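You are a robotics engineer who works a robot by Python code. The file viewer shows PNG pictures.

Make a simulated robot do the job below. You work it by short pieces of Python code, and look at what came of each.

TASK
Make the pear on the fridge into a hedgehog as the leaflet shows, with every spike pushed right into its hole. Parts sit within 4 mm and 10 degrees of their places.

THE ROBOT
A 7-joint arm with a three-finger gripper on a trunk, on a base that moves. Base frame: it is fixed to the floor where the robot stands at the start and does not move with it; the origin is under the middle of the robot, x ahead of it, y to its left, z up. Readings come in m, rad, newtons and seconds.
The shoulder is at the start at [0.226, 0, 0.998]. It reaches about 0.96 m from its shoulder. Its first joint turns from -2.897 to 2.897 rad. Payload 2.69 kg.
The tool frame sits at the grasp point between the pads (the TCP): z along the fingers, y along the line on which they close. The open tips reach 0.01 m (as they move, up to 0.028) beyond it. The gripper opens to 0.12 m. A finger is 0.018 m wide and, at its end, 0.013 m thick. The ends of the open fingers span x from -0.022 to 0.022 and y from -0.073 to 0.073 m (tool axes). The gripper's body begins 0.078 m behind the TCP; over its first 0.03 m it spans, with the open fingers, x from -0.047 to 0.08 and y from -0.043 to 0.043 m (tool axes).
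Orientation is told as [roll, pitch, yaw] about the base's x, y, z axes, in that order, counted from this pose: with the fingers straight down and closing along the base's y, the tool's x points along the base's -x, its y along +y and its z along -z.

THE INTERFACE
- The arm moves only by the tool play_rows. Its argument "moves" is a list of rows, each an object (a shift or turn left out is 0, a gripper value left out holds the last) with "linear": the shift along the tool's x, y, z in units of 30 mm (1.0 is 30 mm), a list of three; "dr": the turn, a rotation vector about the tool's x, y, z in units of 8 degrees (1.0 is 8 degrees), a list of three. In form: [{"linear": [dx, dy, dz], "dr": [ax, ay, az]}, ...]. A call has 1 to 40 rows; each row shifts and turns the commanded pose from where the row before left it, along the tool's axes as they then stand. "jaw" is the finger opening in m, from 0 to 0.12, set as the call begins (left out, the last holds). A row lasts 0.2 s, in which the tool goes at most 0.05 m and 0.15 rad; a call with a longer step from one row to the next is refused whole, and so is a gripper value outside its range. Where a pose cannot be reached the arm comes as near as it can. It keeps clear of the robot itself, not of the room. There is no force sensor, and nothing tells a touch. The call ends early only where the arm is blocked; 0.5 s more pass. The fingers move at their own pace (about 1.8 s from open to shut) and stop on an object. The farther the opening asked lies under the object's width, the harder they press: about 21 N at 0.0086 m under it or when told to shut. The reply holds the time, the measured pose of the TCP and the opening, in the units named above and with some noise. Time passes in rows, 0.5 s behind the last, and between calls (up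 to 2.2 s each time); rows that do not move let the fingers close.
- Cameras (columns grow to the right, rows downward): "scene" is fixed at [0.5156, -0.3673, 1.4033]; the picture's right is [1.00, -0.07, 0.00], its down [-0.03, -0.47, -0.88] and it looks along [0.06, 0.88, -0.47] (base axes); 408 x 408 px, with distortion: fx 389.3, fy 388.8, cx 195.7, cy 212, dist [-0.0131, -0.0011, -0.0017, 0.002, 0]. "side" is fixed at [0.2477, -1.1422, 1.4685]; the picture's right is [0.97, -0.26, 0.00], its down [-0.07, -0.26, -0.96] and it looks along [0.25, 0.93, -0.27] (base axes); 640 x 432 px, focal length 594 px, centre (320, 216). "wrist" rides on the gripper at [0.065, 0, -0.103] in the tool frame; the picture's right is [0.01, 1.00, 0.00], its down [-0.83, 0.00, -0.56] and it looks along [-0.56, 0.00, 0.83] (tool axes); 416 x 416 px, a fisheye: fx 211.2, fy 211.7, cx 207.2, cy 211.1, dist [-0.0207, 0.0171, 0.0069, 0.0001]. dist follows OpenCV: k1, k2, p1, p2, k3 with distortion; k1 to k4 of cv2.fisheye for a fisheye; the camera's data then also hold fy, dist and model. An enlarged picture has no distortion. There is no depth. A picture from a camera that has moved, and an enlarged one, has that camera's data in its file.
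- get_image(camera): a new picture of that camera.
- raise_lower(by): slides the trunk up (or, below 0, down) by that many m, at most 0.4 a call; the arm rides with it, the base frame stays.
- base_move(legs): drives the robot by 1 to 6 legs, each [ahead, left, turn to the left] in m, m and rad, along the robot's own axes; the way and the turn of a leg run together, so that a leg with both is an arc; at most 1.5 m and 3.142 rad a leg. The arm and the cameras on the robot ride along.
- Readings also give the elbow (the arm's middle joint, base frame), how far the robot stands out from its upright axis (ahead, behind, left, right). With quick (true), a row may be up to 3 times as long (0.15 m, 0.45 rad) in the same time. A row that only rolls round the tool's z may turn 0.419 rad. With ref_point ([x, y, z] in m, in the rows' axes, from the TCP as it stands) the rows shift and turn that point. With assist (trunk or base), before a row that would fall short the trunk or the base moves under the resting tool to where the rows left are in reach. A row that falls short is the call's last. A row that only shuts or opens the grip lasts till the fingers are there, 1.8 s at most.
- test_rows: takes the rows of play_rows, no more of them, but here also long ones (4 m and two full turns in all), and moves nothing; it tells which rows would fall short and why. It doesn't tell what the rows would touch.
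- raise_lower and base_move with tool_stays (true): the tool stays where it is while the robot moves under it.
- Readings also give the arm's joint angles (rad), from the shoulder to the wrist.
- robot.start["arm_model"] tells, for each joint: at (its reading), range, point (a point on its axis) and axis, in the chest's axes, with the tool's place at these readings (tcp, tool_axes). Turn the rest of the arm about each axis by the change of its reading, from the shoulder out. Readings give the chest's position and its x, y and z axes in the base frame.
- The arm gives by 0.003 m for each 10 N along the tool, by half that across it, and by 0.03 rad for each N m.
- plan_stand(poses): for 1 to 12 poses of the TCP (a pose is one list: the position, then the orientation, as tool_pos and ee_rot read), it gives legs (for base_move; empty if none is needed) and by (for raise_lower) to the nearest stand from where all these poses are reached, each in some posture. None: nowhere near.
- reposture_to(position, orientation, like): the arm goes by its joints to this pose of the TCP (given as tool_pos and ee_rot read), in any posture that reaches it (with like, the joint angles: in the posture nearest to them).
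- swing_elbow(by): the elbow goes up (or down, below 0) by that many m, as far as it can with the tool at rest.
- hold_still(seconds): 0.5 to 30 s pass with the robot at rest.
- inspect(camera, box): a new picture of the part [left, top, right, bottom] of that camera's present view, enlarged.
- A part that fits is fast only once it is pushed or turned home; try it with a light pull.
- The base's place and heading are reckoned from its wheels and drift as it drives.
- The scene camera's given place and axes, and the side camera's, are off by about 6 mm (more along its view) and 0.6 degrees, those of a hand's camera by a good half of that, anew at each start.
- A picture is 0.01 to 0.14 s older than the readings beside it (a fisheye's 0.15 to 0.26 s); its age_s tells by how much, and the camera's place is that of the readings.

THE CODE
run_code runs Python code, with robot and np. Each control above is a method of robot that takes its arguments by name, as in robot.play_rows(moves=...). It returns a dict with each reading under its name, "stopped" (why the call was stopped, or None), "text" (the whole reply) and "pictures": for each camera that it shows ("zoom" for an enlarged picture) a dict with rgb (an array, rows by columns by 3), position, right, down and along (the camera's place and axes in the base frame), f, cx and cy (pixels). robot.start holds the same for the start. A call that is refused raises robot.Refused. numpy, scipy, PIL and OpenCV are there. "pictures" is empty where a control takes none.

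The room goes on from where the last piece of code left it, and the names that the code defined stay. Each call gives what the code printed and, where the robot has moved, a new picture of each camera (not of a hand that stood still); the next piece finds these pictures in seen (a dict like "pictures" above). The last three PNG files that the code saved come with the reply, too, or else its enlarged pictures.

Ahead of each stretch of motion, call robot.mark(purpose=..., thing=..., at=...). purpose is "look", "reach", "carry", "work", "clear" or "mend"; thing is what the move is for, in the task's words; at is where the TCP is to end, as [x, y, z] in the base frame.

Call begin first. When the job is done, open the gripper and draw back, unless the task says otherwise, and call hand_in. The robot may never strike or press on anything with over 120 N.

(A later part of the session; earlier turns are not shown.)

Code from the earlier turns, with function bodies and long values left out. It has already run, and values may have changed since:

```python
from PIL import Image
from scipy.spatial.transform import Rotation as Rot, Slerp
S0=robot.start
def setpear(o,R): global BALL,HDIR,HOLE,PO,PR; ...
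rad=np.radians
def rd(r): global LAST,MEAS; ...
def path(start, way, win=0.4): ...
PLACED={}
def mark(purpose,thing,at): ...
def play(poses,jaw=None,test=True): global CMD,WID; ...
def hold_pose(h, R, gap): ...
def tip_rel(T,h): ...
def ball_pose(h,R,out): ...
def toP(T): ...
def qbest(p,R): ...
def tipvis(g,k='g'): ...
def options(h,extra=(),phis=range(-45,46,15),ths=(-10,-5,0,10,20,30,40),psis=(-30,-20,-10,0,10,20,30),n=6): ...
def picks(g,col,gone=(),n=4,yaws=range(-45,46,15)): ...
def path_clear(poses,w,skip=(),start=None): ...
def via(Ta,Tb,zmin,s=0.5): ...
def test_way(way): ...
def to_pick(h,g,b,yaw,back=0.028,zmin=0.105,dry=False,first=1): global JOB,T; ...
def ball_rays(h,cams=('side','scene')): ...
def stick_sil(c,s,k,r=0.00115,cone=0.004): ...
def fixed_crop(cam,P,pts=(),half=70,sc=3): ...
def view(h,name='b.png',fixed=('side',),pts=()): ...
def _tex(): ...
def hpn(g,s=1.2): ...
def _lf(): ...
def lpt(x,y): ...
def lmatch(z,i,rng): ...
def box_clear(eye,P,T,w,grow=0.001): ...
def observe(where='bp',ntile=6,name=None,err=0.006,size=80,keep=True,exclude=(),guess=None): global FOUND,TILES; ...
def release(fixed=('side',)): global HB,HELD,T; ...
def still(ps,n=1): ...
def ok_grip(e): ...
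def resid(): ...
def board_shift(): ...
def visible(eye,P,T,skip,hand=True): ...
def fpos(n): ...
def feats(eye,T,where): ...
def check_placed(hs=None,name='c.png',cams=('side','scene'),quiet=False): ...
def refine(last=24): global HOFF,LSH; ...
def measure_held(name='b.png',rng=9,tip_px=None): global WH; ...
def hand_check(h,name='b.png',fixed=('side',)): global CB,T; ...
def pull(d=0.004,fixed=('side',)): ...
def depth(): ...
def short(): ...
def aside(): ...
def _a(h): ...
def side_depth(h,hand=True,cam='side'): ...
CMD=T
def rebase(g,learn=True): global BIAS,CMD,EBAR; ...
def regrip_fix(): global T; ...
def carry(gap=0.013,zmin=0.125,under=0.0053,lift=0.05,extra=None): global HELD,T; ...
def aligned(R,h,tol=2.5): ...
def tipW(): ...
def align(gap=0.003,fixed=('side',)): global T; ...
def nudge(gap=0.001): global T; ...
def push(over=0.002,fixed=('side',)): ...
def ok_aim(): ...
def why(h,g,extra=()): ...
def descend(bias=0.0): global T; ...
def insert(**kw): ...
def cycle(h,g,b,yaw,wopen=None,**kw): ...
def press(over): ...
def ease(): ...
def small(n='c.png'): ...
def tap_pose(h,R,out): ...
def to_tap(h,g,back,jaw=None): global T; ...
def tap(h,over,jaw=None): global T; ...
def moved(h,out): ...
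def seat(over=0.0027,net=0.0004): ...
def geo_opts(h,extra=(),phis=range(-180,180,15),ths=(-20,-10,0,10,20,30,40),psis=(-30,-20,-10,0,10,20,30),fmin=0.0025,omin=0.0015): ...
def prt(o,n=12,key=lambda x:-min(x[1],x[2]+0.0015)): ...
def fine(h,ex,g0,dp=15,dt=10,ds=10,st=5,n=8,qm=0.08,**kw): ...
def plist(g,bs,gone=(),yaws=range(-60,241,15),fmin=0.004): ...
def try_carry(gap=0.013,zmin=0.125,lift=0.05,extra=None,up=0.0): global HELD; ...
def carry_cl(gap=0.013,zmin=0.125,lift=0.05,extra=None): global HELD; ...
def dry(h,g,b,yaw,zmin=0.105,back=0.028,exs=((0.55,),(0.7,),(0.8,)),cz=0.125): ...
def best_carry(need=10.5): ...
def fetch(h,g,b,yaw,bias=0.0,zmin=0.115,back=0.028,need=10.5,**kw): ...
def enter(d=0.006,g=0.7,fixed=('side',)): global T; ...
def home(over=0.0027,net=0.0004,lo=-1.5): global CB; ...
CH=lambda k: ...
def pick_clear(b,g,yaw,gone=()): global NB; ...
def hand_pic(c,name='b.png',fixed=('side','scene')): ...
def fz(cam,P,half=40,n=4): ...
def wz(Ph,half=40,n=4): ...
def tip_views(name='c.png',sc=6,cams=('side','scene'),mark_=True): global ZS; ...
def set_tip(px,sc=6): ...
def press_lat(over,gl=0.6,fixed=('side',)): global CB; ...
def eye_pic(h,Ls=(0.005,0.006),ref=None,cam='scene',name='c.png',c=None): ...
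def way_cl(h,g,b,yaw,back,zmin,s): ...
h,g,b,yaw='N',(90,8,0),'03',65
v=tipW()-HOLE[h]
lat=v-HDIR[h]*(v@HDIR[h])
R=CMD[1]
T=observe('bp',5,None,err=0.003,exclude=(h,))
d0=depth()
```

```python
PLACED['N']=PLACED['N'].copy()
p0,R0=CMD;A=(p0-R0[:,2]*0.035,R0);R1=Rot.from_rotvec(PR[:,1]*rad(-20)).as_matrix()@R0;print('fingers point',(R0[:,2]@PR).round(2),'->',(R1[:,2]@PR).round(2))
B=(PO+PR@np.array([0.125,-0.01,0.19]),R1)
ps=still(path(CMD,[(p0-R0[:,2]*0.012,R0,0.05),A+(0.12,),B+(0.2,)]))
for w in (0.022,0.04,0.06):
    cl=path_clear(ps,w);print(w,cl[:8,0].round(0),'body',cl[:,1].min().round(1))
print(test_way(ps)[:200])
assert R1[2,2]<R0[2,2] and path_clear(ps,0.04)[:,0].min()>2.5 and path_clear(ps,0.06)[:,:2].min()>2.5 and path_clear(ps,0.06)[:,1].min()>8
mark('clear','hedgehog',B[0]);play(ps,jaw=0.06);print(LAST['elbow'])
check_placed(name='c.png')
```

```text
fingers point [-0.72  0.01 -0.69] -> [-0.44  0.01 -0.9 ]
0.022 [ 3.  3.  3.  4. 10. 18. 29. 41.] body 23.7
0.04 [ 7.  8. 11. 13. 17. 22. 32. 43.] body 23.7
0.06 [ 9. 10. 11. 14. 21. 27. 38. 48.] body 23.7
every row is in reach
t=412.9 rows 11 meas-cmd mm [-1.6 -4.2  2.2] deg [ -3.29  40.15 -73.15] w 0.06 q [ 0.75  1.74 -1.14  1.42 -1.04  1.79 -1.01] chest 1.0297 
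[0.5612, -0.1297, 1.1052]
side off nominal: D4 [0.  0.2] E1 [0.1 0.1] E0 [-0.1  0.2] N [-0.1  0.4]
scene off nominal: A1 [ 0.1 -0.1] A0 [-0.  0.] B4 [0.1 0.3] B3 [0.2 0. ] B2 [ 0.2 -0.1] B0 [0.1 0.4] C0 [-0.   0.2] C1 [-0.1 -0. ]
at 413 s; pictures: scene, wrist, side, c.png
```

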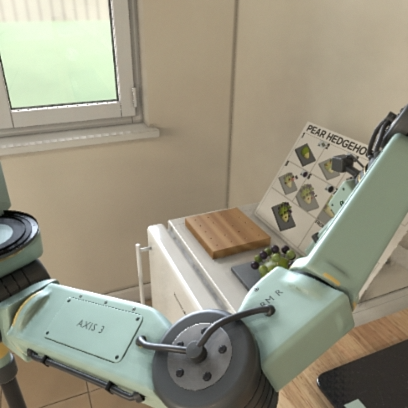

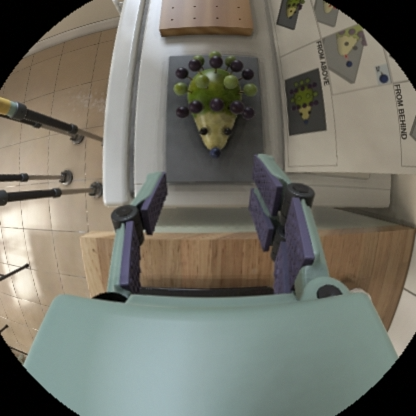

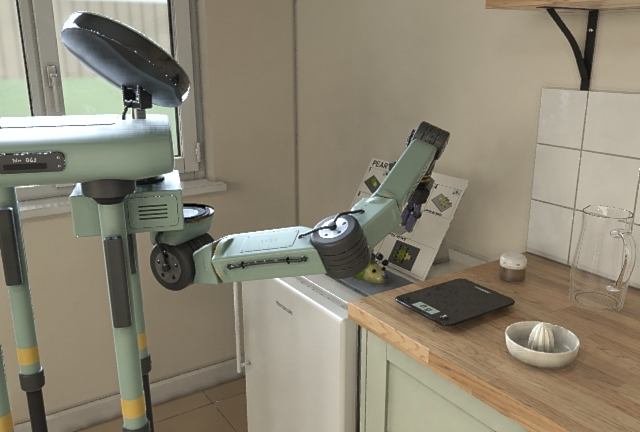

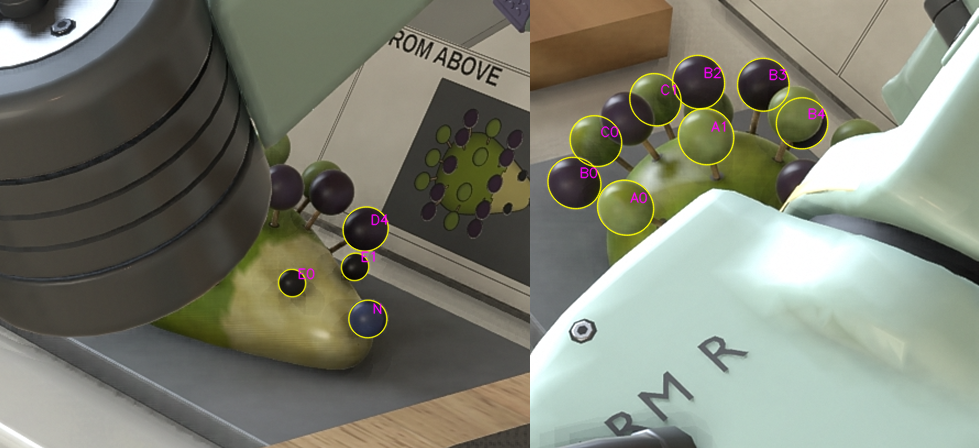

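```python
T=observe('bp',6,None,err=0.008);refine(60)
z=robot.inspect(camera='wrist',box=[160,42,272,170])['pictures']['zoom'];a=Image.fromarray(z['rgb'].astype(np.uint8))
z=robot.inspect(camera='wrist',box=[272,68,342,148])['pictures']['zoom'];b2=Image.fromarray(z['rgb'].astype(np.uint8))
H=640;ims=[np.array(i.resize((i.width*H//i.height,H),Image.LANCZOS)) for i in(a,b2)];Image.fromarray(np.hstack(ims)).save('b.png')
s0=S0['pictures']['side']['rgb'].astype(np.uint8);s1=robot.get_image(camera='side')['pictures']['side']['rgb'].astype(np.uint8)
Image.fromarray(np.hstack([s0[130:400,230:640],s1[130:400,230:640]])).resize((1476,486),Image.LANCZOS).save('c.png')
```

```text
seen 20+20l rms 0.32 worst pB2 0.9 sd [0.48 0.24 0.43] | off cmd [-2.44 -2.36  0.22] deg [ 0.17 -0.1  -0.03] | base-model [ 7.7  1.4 -4.1]
rms 0.31 leaflet [-0.61 -3.79 -0.48] holes [-0.86 -0.74  0.67] | A1 out 0.1 aside 0.1 (sd 0.1); A0 out 0.1 aside 0.1 (sd 0.1); A2 out 0.1 aside 0.1 (sd 0.1); A3 out -0.0 aside 0.0 (sd 0.1); B4 out -0.1 aside 0.3 (sd 0.3); B3 out -0.1 aside 0.2 (sd 0.1); B2 out 0.1 aside 0.1 (sd 0.1); B0 out -0.1 aside 0.3 (sd 0.1); B1 out 0.2 aside 0.4 (sd 0.1); C2 out 0.1 aside 0.4 (sd 0.5); C0 out 0.1 aside 0.2 (sd 0.4); C1 out 0.0 aside 0.1 (sd 0.3); D4 out -0.1 aside 0.2 (sd 0.2); D3 out -0.2 aside 0.2 (sd 0.2); D0 out -0.1 aside 0.3 (sd 0.3); D1 out 0.0 aside 0.2 (sd 0.3); D2 out -0.2 aside 0.1 (sd 0.4); E1 out -0.1 aside 0.2 (sd 0.3); E0 out -0.0 aside 0.2 (sd 0.3); N out -0.2 aside 0.3 (sd 0.7)
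at 413 s; pictures: b.png, c.png
```

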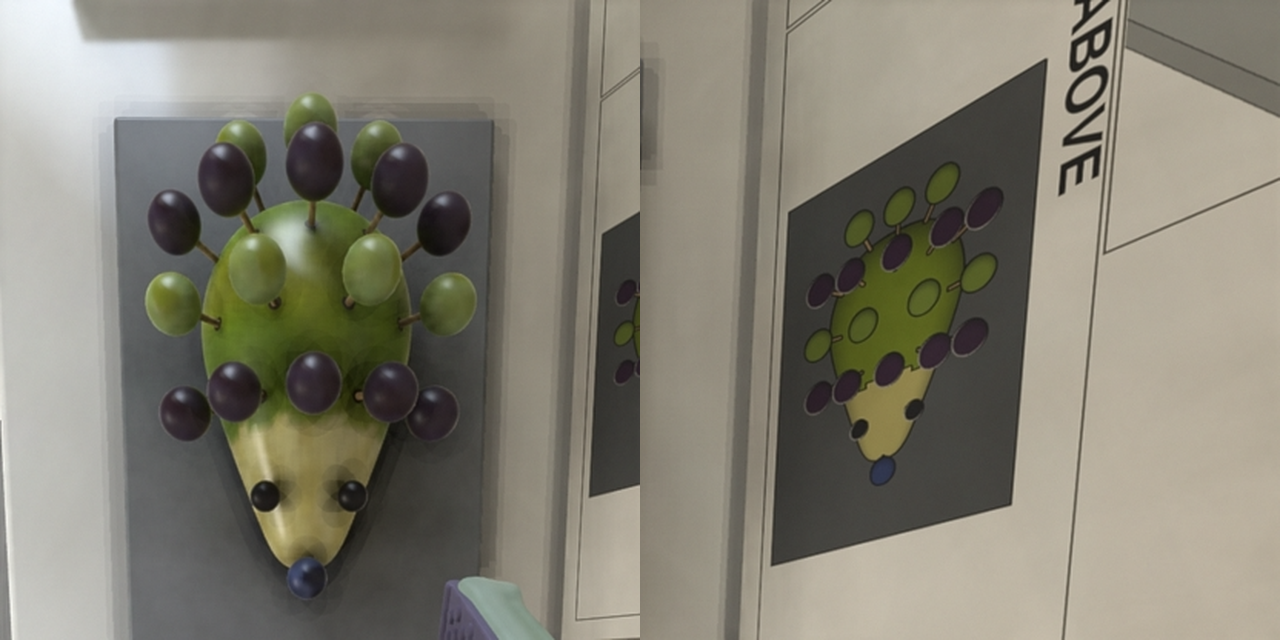

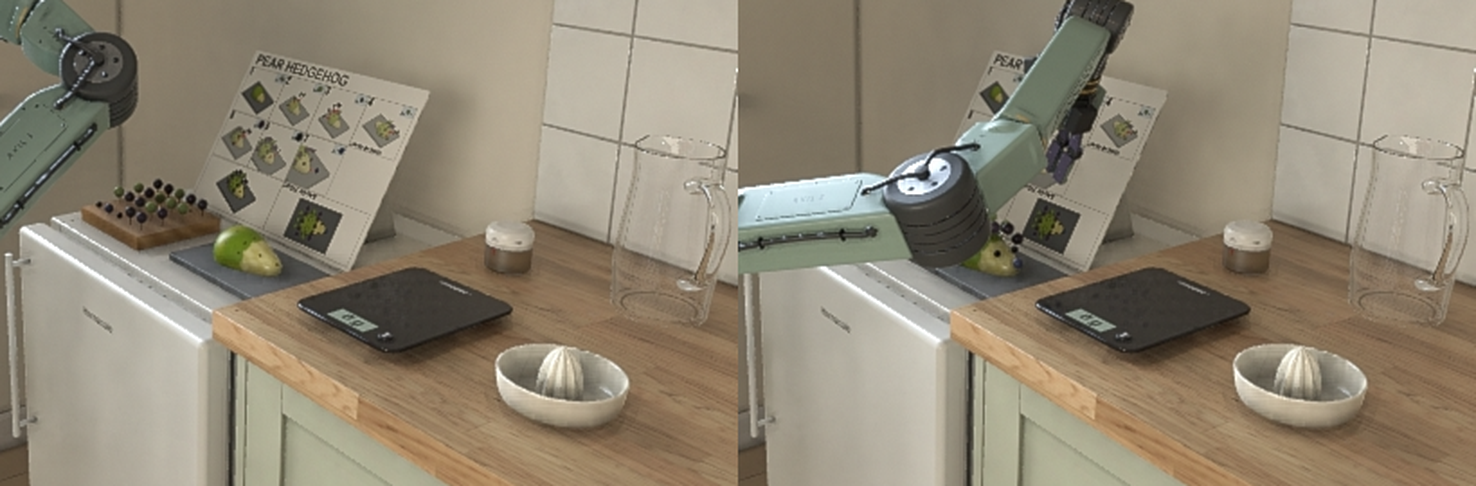

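Request:
hand_in()

```text
Handed in.
```

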